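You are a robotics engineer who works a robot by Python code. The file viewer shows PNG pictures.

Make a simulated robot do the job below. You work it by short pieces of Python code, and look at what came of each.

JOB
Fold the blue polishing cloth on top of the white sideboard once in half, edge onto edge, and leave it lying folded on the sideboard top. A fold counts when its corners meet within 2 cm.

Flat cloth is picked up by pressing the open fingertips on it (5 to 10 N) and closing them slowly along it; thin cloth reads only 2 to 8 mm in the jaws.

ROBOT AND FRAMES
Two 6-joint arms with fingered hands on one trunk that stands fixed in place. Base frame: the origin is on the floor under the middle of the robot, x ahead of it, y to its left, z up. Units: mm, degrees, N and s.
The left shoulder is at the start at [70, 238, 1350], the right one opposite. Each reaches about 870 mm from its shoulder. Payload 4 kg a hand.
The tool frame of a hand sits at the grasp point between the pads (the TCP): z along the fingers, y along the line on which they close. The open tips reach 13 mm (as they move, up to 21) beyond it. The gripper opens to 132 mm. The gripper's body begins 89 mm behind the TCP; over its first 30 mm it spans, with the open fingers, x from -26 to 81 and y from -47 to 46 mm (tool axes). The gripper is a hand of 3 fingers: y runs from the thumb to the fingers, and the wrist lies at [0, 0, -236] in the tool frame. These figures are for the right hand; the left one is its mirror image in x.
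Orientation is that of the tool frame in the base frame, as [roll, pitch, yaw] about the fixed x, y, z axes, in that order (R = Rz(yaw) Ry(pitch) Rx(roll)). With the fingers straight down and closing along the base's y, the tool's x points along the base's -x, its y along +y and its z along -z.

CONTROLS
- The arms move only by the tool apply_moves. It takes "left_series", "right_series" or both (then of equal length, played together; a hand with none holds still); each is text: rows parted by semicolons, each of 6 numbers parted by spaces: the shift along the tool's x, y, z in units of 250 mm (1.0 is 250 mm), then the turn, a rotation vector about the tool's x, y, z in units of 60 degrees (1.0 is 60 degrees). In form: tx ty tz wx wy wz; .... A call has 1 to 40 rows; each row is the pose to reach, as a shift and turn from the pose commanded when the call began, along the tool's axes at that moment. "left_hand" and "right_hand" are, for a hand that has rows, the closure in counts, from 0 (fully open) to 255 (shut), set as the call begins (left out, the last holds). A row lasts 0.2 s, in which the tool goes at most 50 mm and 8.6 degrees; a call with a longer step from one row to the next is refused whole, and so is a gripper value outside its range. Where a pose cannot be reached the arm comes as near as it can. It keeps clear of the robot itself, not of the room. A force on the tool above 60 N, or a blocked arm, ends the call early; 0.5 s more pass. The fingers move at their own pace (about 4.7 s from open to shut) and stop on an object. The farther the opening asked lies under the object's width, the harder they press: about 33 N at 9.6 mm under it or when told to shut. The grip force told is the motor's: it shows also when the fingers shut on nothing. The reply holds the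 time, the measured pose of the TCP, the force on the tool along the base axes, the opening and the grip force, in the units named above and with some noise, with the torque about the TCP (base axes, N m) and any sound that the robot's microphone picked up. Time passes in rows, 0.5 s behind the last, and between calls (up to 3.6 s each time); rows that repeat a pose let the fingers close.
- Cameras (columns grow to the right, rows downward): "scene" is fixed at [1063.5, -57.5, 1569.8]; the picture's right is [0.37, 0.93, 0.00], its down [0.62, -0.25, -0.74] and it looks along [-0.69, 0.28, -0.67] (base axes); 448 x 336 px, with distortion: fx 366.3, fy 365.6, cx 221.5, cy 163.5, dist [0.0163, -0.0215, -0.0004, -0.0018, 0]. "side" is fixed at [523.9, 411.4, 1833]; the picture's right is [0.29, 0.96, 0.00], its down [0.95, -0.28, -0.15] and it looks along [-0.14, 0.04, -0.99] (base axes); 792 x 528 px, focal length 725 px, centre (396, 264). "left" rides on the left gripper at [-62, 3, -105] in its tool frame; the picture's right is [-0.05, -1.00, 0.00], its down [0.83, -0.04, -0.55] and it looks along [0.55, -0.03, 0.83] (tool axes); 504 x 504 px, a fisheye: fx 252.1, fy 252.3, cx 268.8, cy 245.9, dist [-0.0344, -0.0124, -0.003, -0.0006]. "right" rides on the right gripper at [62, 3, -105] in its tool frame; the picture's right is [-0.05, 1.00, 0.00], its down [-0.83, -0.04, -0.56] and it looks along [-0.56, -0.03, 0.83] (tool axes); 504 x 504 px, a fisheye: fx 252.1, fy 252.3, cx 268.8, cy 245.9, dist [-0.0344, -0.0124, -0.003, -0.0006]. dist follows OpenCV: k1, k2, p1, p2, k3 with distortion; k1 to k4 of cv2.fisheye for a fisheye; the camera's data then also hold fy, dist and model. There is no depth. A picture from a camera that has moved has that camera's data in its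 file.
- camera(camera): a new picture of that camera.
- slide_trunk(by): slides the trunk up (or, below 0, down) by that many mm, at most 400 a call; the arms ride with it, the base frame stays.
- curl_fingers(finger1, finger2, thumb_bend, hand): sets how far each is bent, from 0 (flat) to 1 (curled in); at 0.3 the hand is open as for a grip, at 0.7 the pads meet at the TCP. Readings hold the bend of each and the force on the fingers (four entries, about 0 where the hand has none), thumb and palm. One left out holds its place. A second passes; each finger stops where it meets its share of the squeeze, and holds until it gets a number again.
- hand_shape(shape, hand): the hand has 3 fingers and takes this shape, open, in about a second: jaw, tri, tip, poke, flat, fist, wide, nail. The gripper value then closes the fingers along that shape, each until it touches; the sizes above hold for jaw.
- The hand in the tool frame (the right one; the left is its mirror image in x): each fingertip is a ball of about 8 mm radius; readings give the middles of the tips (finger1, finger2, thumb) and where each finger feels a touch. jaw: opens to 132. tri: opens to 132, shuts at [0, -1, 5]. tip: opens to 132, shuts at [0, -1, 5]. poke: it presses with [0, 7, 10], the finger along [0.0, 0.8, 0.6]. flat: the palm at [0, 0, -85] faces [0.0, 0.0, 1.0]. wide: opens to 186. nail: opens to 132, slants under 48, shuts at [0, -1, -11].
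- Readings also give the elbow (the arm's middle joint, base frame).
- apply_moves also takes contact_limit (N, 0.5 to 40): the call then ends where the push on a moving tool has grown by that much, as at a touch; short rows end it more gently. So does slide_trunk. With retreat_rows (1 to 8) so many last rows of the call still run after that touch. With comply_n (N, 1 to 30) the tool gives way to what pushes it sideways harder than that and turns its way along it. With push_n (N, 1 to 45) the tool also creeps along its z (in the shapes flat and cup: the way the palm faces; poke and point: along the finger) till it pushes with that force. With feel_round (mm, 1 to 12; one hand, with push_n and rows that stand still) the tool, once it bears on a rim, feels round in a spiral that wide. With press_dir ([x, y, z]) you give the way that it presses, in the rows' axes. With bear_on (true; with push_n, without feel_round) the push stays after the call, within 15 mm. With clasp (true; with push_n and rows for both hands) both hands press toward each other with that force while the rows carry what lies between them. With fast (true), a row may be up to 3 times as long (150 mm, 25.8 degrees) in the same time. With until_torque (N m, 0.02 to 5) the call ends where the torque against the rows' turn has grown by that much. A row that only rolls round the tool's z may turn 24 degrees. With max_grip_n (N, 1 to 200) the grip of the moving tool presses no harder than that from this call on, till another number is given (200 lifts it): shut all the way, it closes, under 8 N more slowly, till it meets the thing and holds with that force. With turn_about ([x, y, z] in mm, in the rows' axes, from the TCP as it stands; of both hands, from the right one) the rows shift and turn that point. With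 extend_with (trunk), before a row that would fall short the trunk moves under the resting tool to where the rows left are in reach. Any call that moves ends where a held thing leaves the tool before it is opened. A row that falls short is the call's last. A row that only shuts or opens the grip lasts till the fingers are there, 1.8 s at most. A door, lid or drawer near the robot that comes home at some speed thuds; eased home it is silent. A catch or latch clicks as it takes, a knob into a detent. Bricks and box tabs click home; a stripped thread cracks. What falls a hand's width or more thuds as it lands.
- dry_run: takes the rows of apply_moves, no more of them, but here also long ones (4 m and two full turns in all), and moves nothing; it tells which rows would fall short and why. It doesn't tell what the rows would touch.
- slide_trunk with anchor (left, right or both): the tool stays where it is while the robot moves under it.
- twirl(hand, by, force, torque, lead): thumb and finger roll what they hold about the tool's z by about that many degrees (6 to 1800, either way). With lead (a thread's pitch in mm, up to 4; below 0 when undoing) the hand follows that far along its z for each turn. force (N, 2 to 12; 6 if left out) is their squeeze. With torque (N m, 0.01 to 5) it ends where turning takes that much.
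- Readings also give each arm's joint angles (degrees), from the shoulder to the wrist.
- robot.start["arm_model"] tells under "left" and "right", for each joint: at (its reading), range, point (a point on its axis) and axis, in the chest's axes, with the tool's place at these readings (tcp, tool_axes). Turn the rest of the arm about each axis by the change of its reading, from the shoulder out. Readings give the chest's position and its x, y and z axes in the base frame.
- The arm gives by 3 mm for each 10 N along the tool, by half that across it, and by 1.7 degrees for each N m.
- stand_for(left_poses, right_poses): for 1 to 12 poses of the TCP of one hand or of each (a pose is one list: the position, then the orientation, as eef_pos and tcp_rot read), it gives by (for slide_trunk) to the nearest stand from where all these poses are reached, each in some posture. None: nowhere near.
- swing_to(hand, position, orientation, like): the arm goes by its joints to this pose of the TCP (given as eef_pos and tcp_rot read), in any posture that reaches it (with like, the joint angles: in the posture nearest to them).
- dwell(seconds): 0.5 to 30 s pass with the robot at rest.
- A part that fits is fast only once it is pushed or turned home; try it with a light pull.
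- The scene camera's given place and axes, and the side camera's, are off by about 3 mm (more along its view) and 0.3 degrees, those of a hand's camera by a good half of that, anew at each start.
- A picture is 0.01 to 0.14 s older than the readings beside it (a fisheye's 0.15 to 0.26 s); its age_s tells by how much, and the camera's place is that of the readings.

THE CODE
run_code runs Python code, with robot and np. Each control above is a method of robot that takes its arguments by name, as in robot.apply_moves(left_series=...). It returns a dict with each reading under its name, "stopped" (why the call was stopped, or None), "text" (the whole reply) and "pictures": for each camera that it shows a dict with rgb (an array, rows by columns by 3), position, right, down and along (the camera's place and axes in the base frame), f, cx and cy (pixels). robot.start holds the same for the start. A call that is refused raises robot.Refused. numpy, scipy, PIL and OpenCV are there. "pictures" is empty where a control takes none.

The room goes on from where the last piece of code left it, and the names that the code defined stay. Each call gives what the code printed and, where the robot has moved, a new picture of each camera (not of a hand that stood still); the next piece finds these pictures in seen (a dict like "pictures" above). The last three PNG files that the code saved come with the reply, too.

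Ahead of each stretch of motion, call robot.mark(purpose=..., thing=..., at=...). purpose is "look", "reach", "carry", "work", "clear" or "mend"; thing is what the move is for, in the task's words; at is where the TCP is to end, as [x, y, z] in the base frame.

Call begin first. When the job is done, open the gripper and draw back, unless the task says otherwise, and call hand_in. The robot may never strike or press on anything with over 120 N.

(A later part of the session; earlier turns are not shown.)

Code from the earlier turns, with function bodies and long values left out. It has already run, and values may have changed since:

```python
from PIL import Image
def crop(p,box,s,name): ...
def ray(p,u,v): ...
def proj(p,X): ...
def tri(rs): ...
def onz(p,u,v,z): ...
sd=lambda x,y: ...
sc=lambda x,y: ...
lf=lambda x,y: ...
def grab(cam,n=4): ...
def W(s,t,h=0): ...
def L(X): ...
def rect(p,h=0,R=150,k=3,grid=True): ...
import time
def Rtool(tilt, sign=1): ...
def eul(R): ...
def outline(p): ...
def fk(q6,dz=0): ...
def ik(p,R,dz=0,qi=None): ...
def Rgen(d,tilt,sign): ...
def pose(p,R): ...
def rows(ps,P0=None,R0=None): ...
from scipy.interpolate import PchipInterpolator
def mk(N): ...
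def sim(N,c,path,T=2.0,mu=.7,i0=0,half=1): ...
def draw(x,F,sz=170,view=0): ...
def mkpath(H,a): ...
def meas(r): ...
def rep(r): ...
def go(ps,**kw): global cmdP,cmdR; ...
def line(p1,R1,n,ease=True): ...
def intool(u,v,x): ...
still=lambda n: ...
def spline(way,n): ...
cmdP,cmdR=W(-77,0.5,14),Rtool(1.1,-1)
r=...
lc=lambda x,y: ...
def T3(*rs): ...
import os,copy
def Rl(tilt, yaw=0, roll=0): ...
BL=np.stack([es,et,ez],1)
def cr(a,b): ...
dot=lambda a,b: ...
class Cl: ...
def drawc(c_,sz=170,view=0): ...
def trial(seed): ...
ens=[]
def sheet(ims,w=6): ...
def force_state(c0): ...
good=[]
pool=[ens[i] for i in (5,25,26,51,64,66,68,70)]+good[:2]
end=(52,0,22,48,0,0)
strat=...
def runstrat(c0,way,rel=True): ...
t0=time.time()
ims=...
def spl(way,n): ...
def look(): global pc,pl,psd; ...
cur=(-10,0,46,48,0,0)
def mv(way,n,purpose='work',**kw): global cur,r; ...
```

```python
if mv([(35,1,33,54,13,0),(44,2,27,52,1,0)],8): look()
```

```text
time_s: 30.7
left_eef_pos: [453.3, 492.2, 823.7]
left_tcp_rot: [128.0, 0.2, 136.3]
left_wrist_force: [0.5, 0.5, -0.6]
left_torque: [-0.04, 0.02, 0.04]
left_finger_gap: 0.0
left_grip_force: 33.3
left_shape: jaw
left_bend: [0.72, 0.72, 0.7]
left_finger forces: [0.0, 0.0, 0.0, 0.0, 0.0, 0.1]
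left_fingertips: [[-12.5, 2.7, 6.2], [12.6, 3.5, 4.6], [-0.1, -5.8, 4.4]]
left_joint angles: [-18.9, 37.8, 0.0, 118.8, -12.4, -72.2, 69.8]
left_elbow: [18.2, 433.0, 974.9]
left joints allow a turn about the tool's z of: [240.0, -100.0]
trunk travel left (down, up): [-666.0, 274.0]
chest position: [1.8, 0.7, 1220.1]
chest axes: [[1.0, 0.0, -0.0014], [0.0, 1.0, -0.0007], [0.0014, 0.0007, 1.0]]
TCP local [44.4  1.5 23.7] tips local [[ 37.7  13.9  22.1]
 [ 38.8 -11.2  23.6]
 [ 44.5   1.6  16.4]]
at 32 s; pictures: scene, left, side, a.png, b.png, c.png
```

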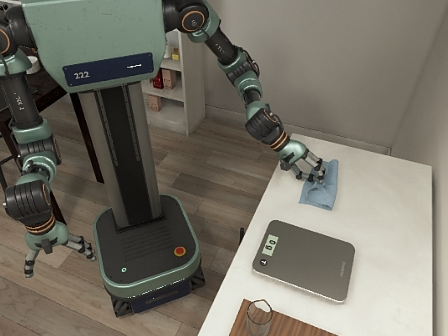

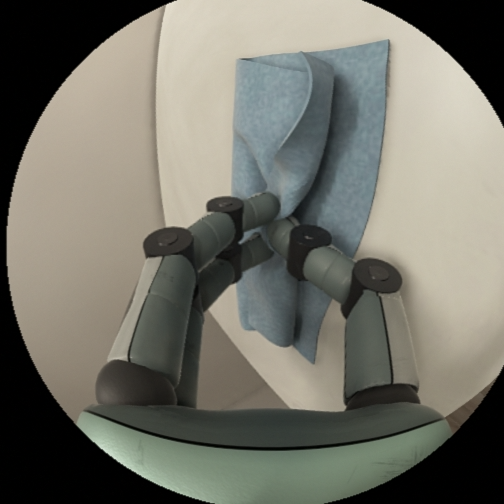

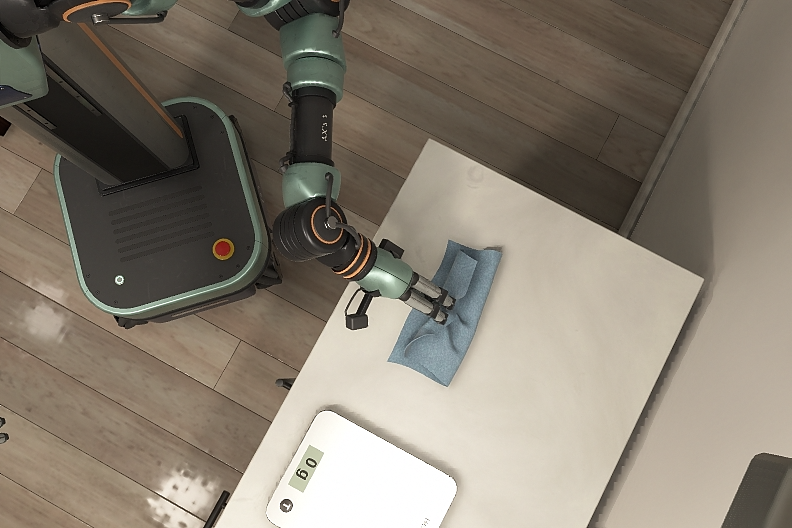

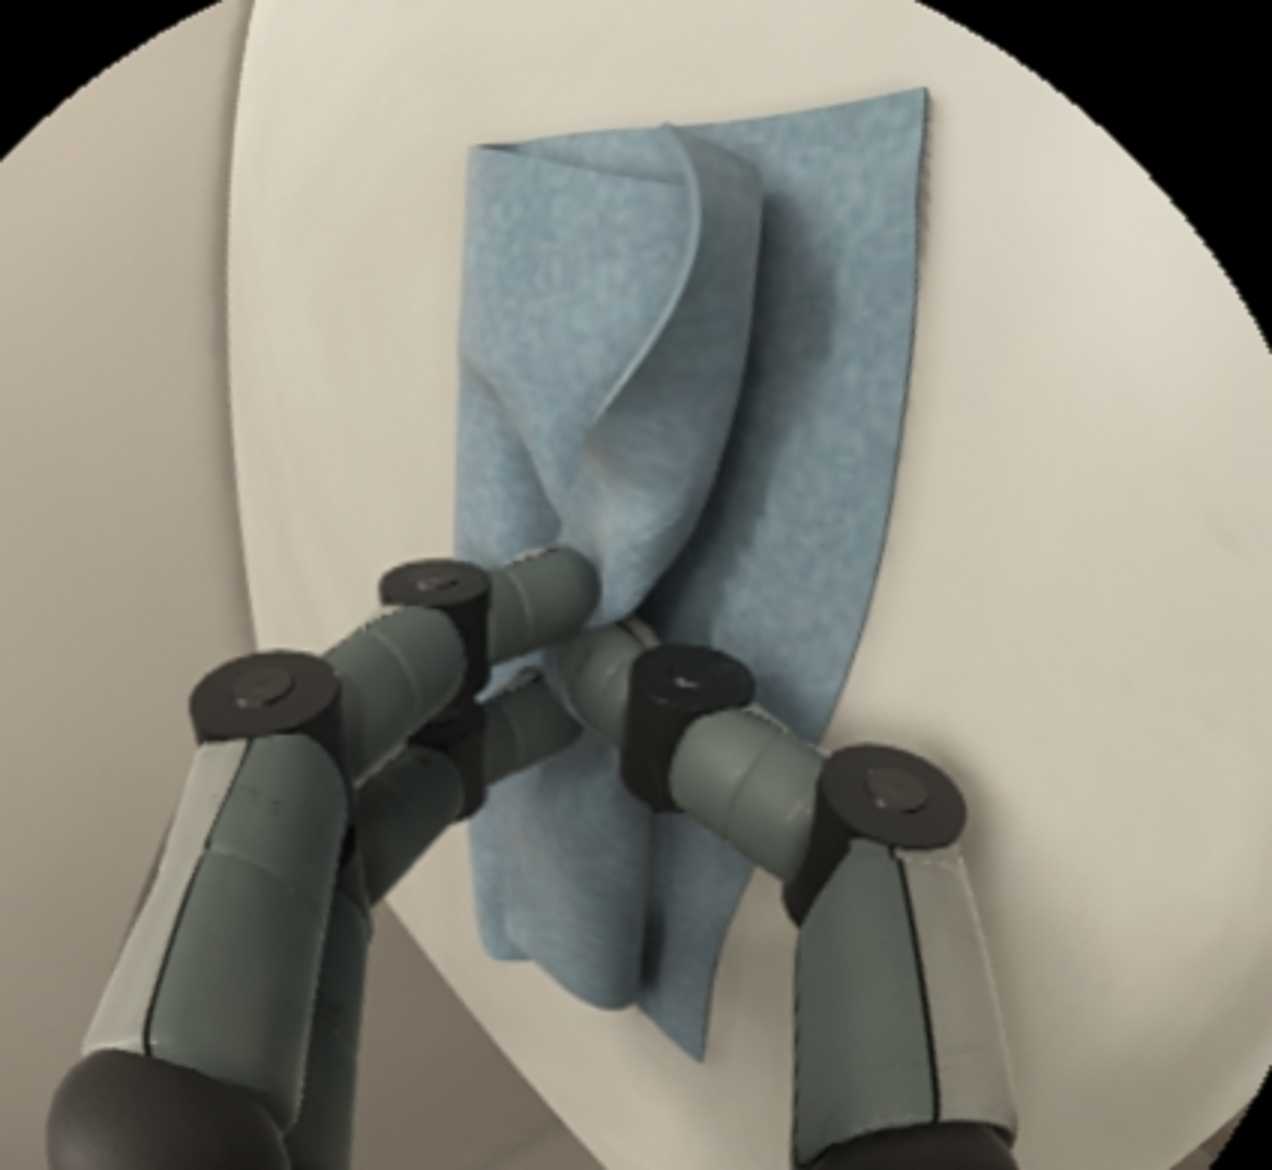

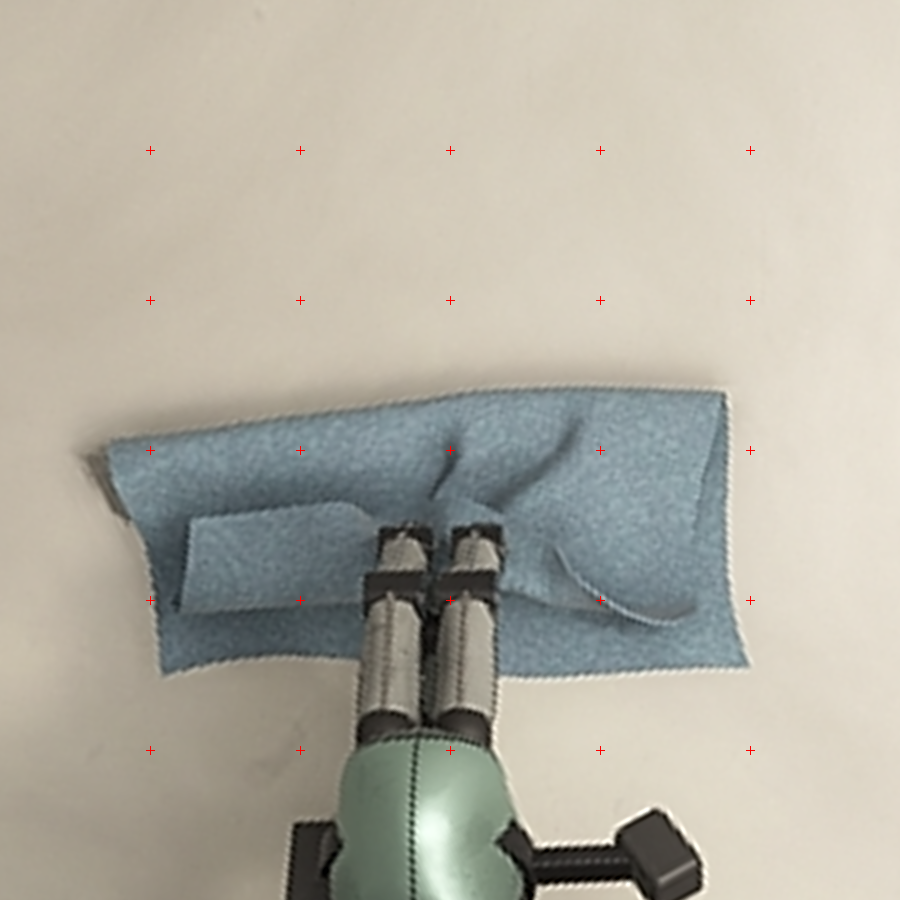

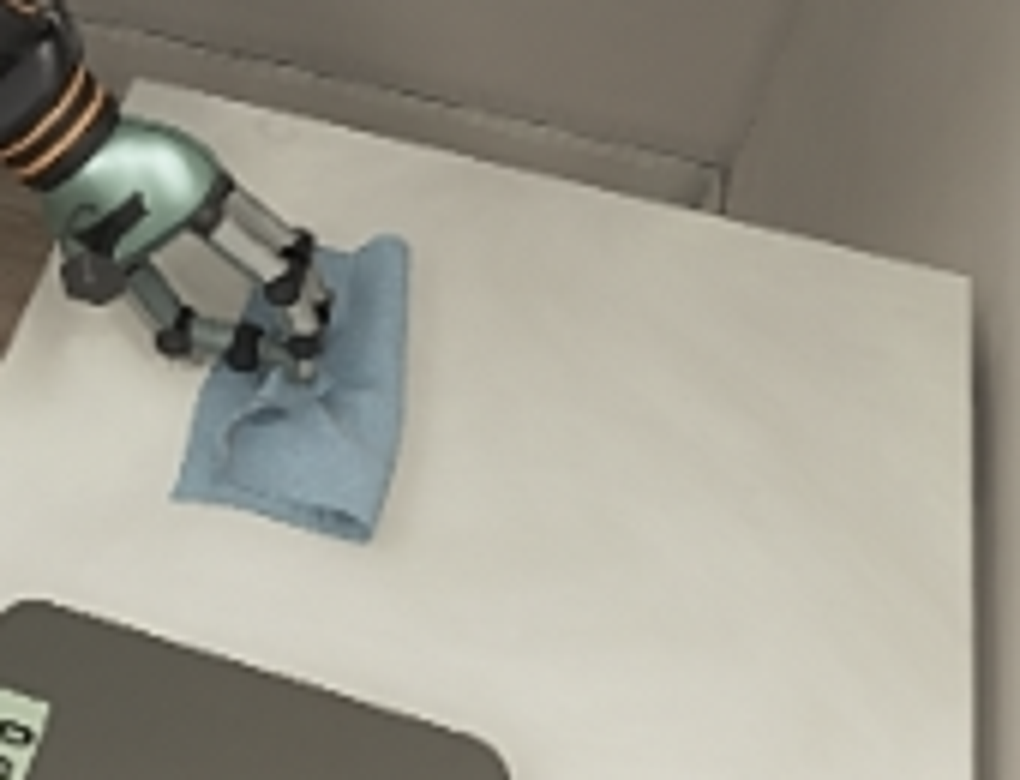

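```python
def rr(x,y): # ray from a pixel of the rectified side view
    X=W(y/3-150,x/3-150,3);o=np.array(psd['position']);d=X-o;return o,d/np.linalg.norm(d)
print('C',T3(rr(697,606),ray(pl,*lc(665,124)),ray(pc,*sc(216,468))))
print('D',T3(rr(749,667),ray(pl,*lc(925,88)),ray(pc,*sc(170,497))))
print('A',T3(rr(161,674),ray(pl,*lc(702,1061))))
print('B',T3(rr(190,518),ray(pl,*lc(525,955))))
print('Bridge',T3(rr(180,610),ray(pl,*lc(632,1005))))
print('Bfold',T3(rr(108,441),ray(pl,*lc(488,955)),ray(pc,*sc(407,241))))
print('Cfold',T3(rr(726,393),ray(pl,*lc(470,146)),ray(pc,*sc(370,540))))
crop(psd,(380,225,520,400),7,'b.png')
```

```text
C (array([54.4, 85.7, 20.9]), [3.8, 3.8, 6.5])
D (array([74.7, 99.4,  1.2]), [2.3, 0.7, 1.7])
A (array([ 76. , -96.9,   2.3]), [1.4, 1.4])
B (array([ 26.7, -85.5,  21.3]), [4.2, 4.2])
Bridge (array([ 54.9, -89.7,   8.3]), [1.8, 1.8])
Bfold (array([   2.7, -113.3,   15.8]), [5.4, 5.7, 2.2])
Cfold (array([-17.3,  92.6,   7.7]), [1.4, 2.5, 3.6])
at 32 s; pictures: b.png
```

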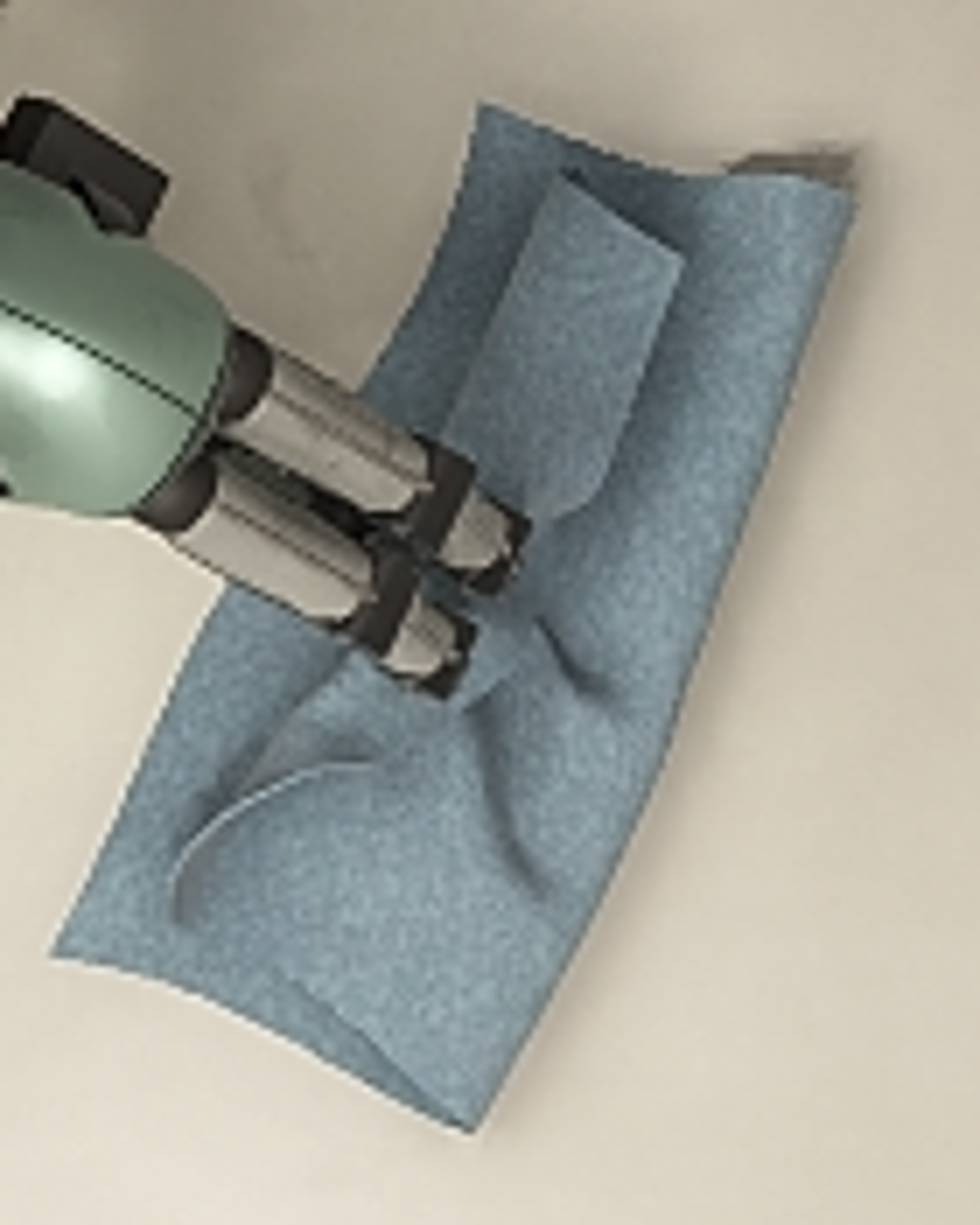

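```python
if mv([(41,3,27,52,-5,0),(38.5,4,26.5,52,-11,0)],5): look()
```

```text
time_s: 36.6
left_eef_pos: [459.0, 495.5, 823.3]
left_tcp_rot: [128.2, 0.0, 124.5]
left_wrist_force: [0.2, 0.5, -0.6]
left_torque: [0.01, -0.01, 0.01]
left_finger_gap: 0.0
left_grip_force: 33.0
left_shape: jaw
left_bend: [0.72, 0.72, 0.7]
left_finger forces: [0.1, 0.0, 0.0, 0.1, 0.1, 0.0]
left_fingertips: [[-12.5, 2.7, 6.2], [12.6, 3.5, 4.6], [-0.1, -5.8, 4.4]]
left_joint angles: [-26.1, 51.3, 0.0, 119.0, -4.6, -60.2, 73.7]
left_elbow: [8.8, 484.7, 1026.9]
left joints allow a turn about the tool's z of: [240.0, -90.0]
trunk travel left (down, up): [-666.0, 274.0]
chest position: [1.9, 0.9, 1220.1]
chest axes: [[1.0, 0.0, -0.0014], [0.0, 1.0, -0.0009], [0.0014, 0.0009, 1.0]]
TCP local [38.1  3.2 23.3] tips local [[34.1 16.8 21.6]
 [30.  -8.  23.2]
 [38.2  3.3 16. ]]
at 37 s; pictures: scene, left, side, a.png, b.png, c.png
```

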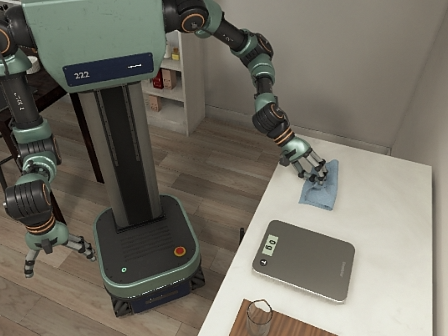

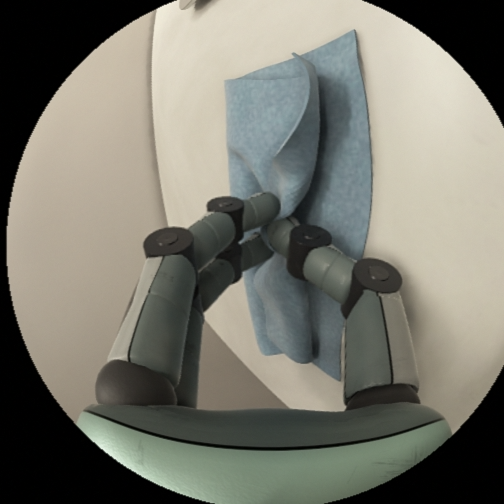

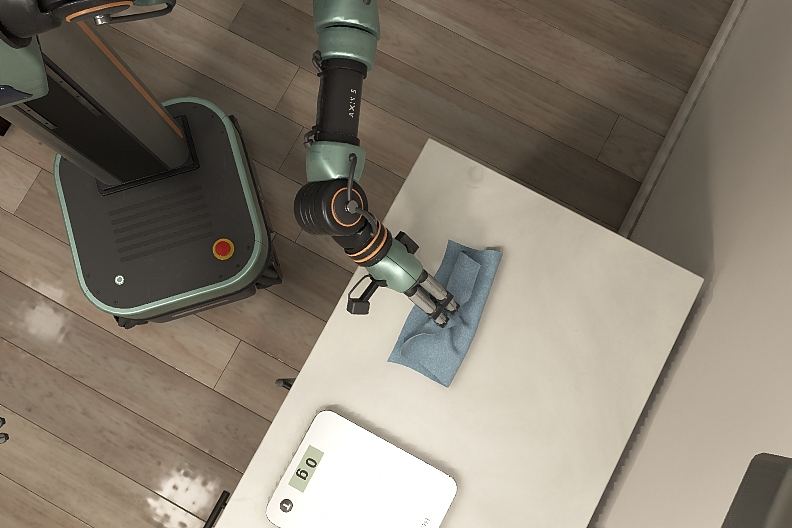

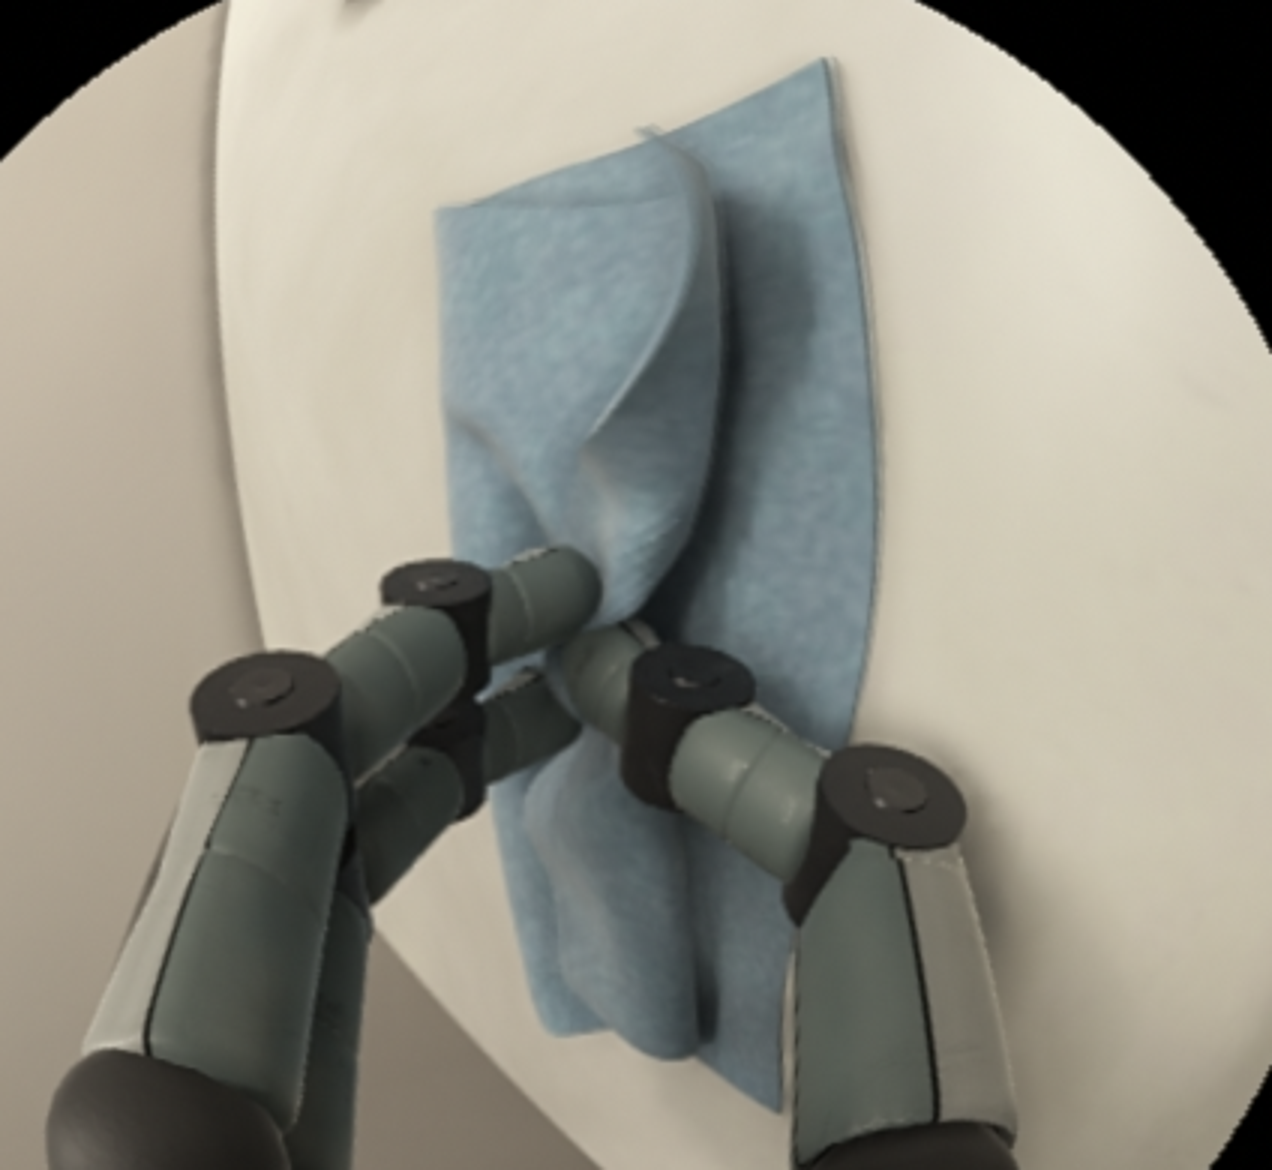

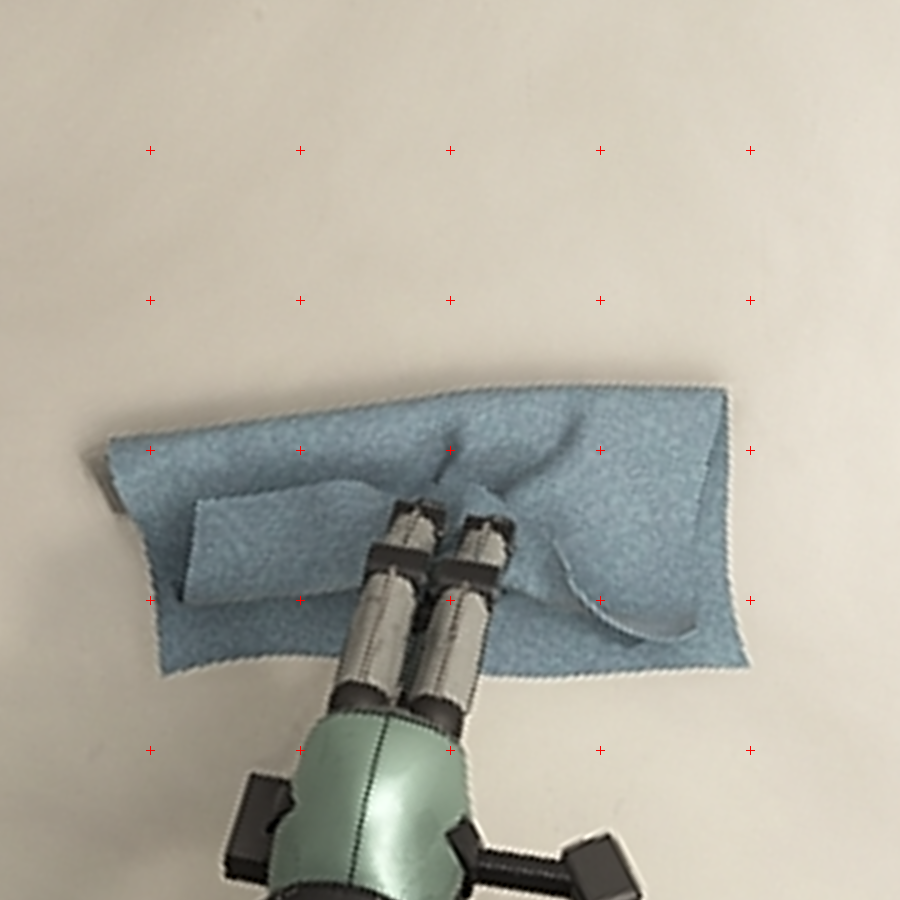

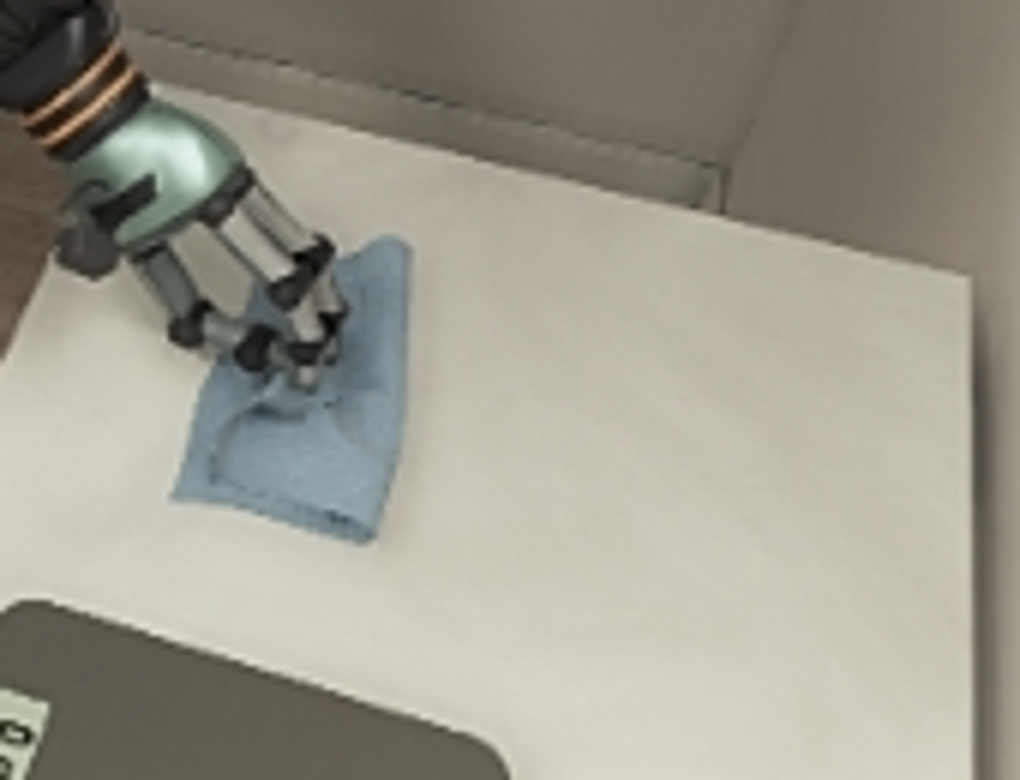

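```python
robot.mark(purpose='clear',thing='blue polishing cloth',at=[float(x) for x in cmdP])
r=robot.curl_fingers(finger1=0.44,finger2=0.44,hand='left');rep(r);look()
```

```text
time_s: 38.7
left_eef_pos: [459.1, 495.5, 823.4]
left_tcp_rot: [128.2, 0.0, 124.5]
left_wrist_force: [-0.4, -0.3, -0.3]
left_mean force: [0.28, -0.16, 0.16]
left_torque: [-0.02, -0.01, 0.0]
left_finger_gap: 21.1
left_grip_force: 0.1
left_shape: fingers
left_bend: [0.45, 0.45, 1.0]
left_finger forces: [0.1, 0.1, 0.1, 0.0, 0.1, 0.1]
left_fingertips: [[-12.2, 49.9, 6.0], [11.7, 50.2, 4.5], [-0.1, 25.8, -19.0]]
left_joint angles: [-26.1, 51.4, 0.0, 119.0, -4.6, -60.2, 73.7]
left_elbow: [8.8, 484.7, 1026.9]
trunk travel left (down, up): [-666.0, 274.0]
chest position: [1.9, 0.8, 1220.1]
chest axes: [[1.0, 0.0, -0.0015], [0.0, 1.0, -0.0009], [0.0015, 0.0009, 1.0]]
TCP local [38.   3.3 23.4] tips local [[ 5.5 22.2 58.9]
 [ 1.8 -1.5 60.1]
 [37.   3.6 55.4]]
at 39 s; pictures: scene, left, side, a.png, b.png, c.png
```

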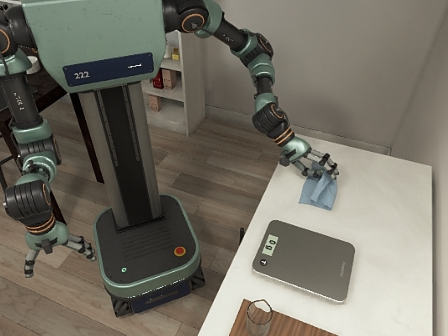

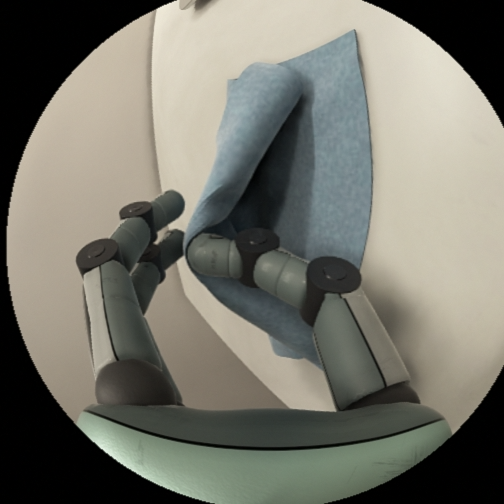

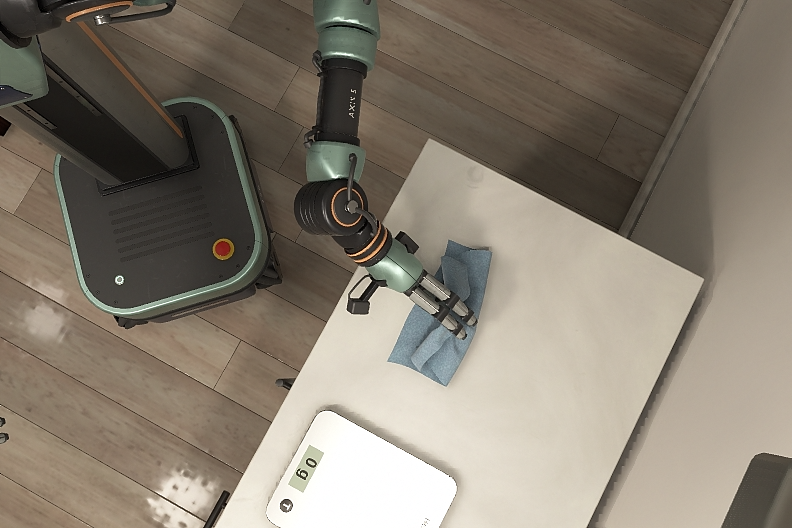

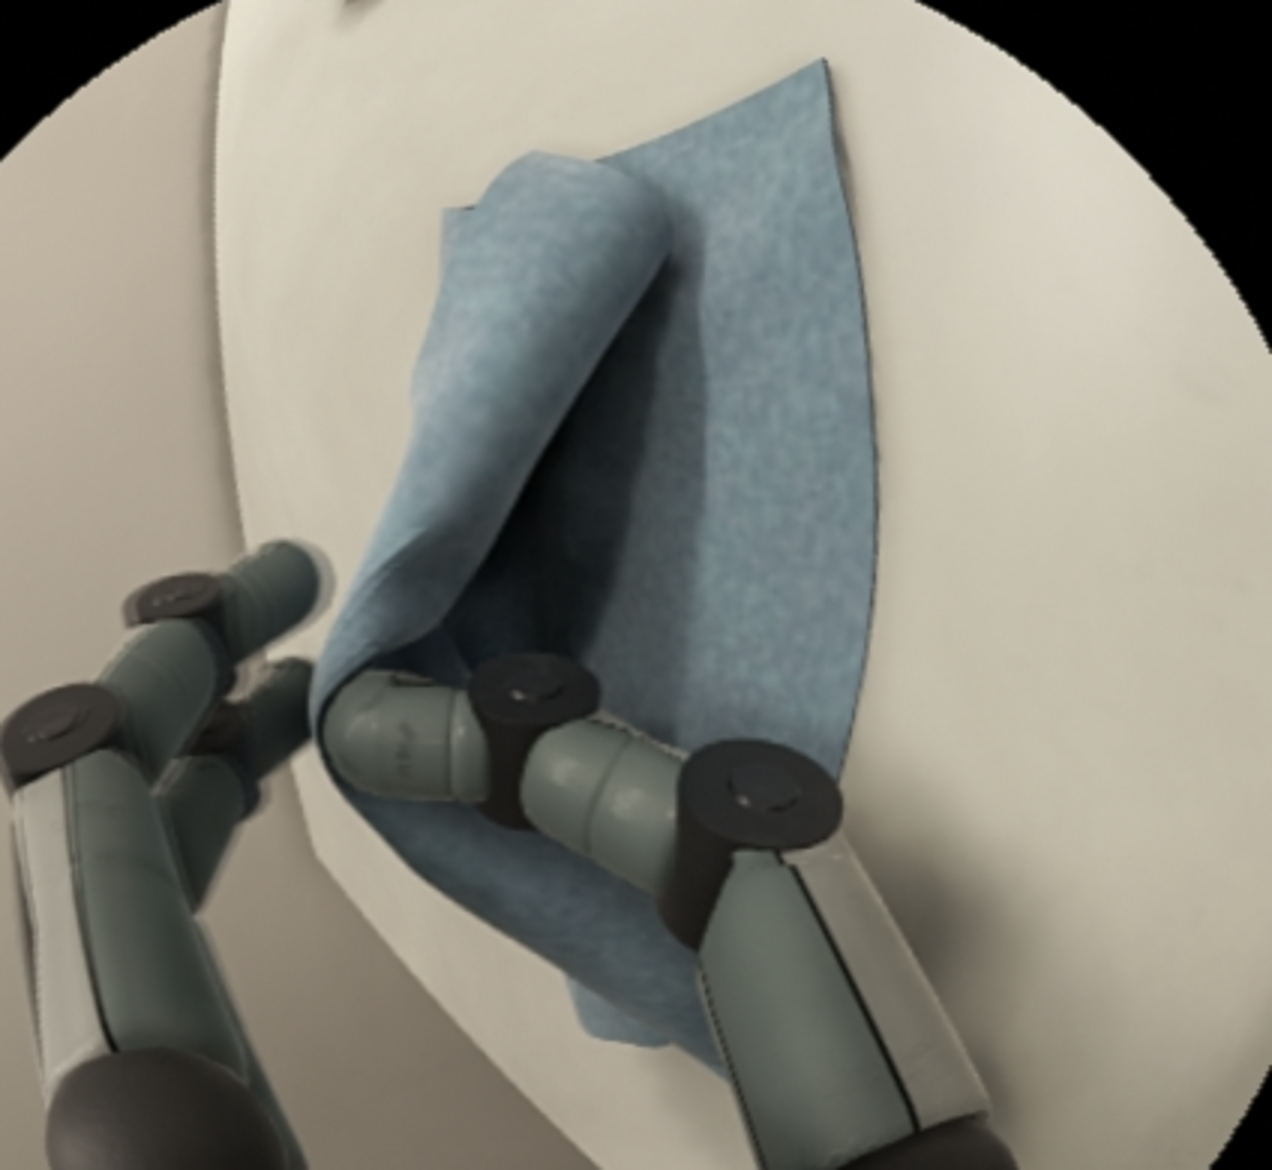

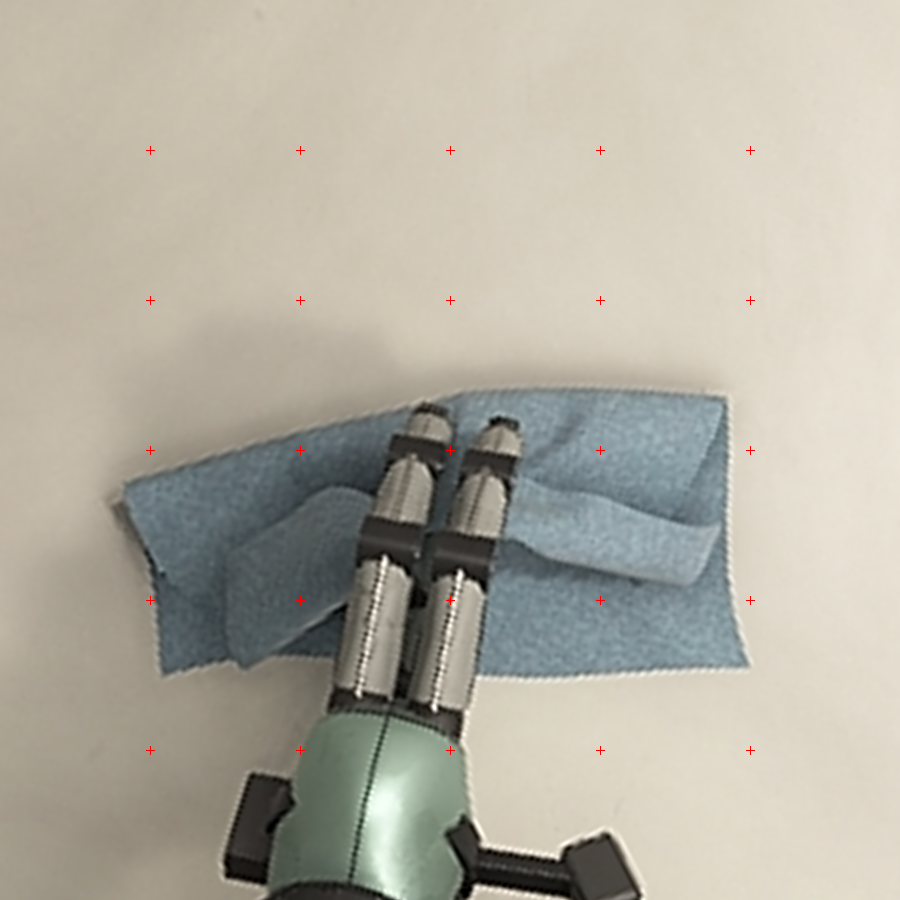

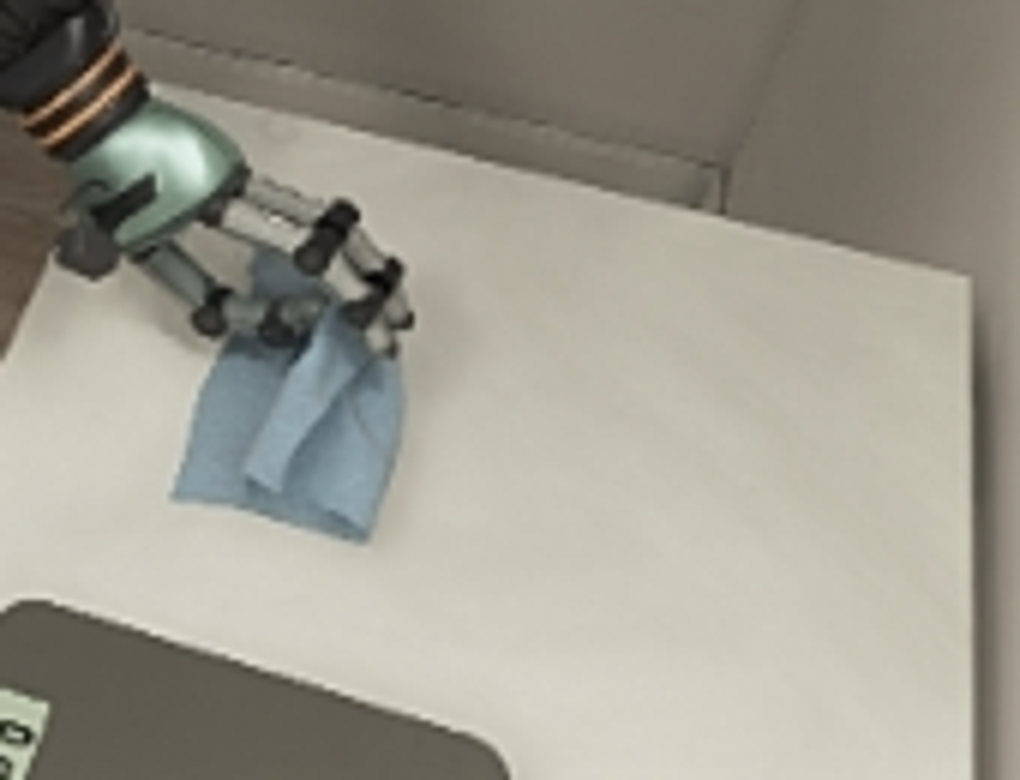

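```python
robot.mark(purpose='mend',thing='blue polishing cloth',at=[float(x) for x in cmdP])
r=robot.curl_fingers(finger1=0.44,finger2=0.44,thumb_bend=0.70,hand='left');rep(r);time.sleep(1);look()
```

```text
time_s: 40.5
left_eef_pos: [459.1, 495.5, 823.5]
left_tcp_rot: [128.2, 0.0, 124.5]
left_wrist_force: [-0.8, -0.2, 0.1]
left_mean force: [-0.01, -0.02, -0.15]
left_torque: [0.02, -0.01, -0.01]
left_finger_gap: 45.6
left_grip_force: 0.2
left_shape: fingers
left_bend: [0.44, 0.44, 0.7]
left_finger forces: [0.0, 0.1, 0.0, 0.1, 0.1, 0.0]
left_fingertips: [[-12.3, 50.6, 4.5], [11.7, 50.7, 4.9], [-0.7, -9.1, 4.3]]
left_joint angles: [-26.1, 51.3, 0.0, 119.0, -4.6, -60.2, 73.7]
left_elbow: [8.8, 484.7, 1026.9]
trunk travel left (down, up): [-666.0, 274.0]
chest position: [1.9, 0.8, 1220.1]
chest axes: [[1.0, 0.0, -0.0015], [0.0, 1.0, -0.0008], [0.0015, 0.0008, 1.0]]
TCP local [38.   3.3 23.5] tips local [[ 6.2 22.1 60.5]
 [ 1.2 -1.4 60.3]
 [40.4  3.6 13.7]]
at 41 s; pictures: scene, left, side, a.png, b.png, c.png
```

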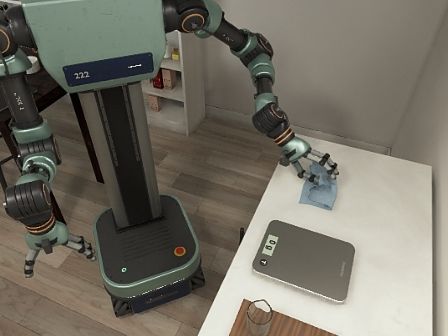

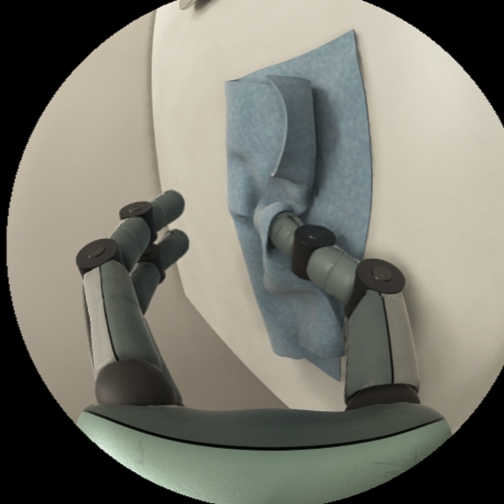

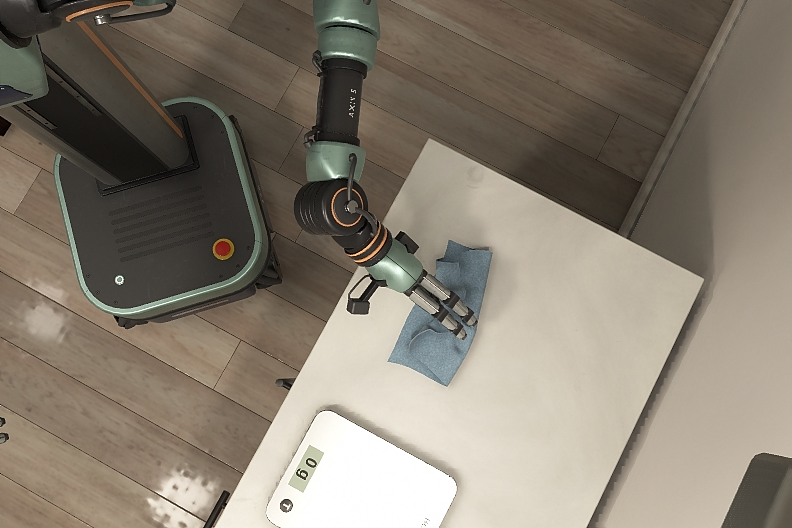

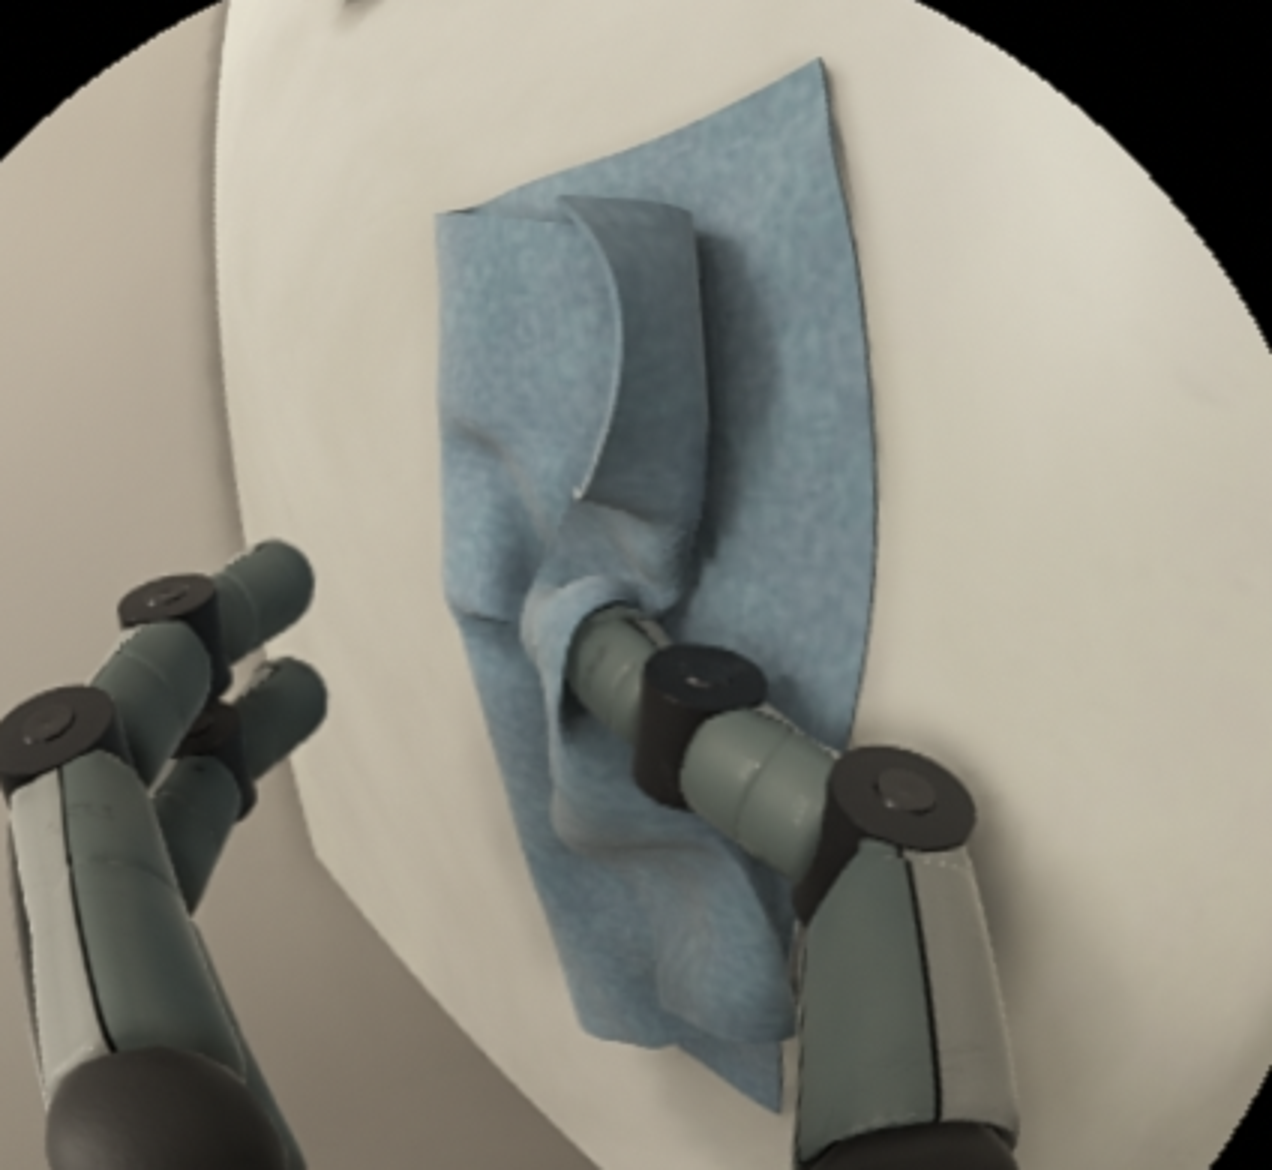

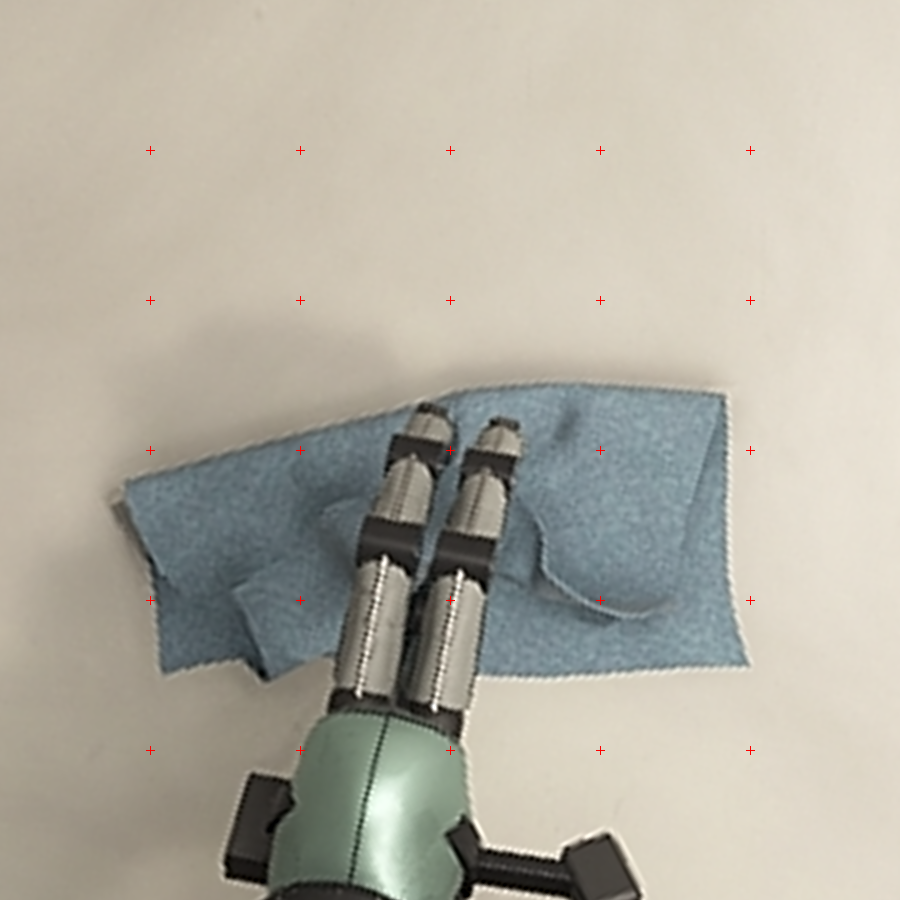

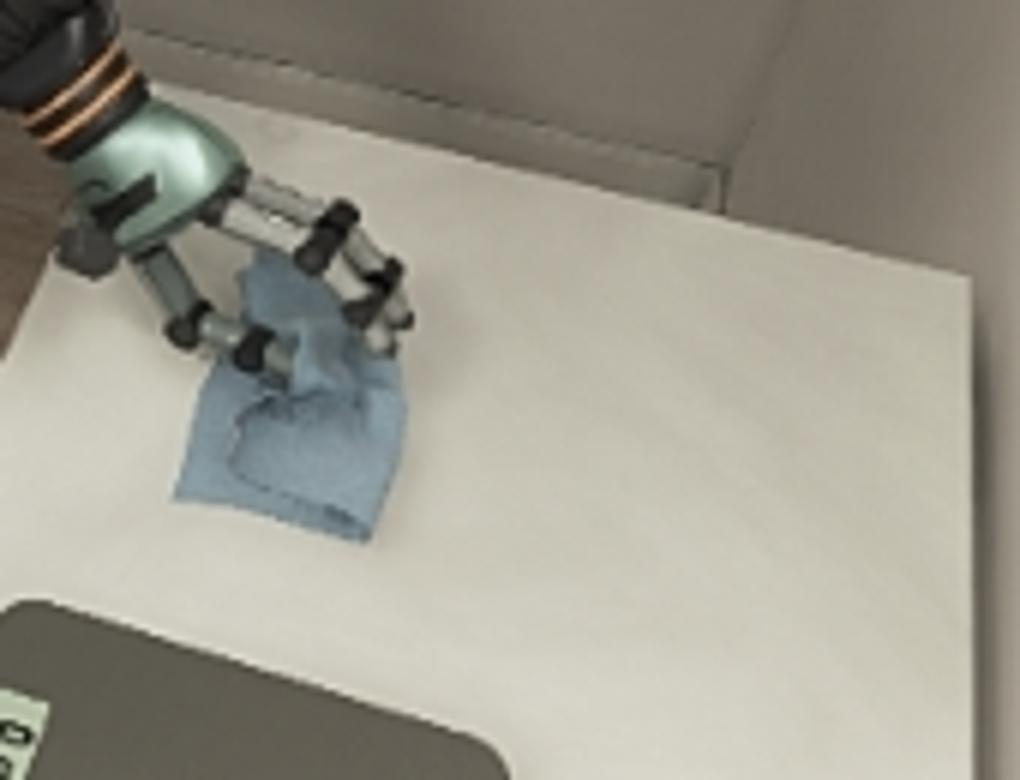

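```python
if mv([(68,-1,29,52,-11,0),(92,8,45,48,-8,0),(92,50,80,35,0,0)],12,purpose='mend'):
    time.sleep(.5);look()
```

```text
time_s: 43.4
left_eef_pos: [454.2, 424.5, 877.4]
left_tcp_rot: [144.9, -0.2, 135.4]
left_wrist_force: [0.3, -0.7, 0.8]
left_torque: [-0.02, 0.03, 0.02]
left_finger_gap: 46.1
left_grip_force: 0.0
left_shape: fingers
left_bend: [0.44, 0.44, 0.7]
left_finger forces: [0.0, 0.1, 0.0, 0.0, 0.0, 0.0]
left_fingertips: [[-12.3, 50.6, 4.5], [11.7, 50.7, 4.9], [-0.7, -9.1, 4.3]]
left_joint angles: [-4.8, 35.9, 0.0, 127.5, 7.3, -99.2, 58.6]
left_elbow: [78.4, 427.8, 957.8]
left joints allow a turn about the tool's z of: [230.0, -110.0]
trunk travel left (down, up): [-666.0, 274.0]
chest position: [2.6, 0.4, 1220.0]
chest axes: [[1.0, 0.0, -0.002], [0.0, 1.0, -0.0005], [0.002, 0.0005, 1.0]]
TCP local [92.2 49.5 77.4] tips local [[ 48.3  62.  102.8]
 [ 47.9  38.  102.6]
 [ 97.2  50.1  68.6]]
at 43 s; pictures: scene, left, side, a.png, b.png, c.png
```

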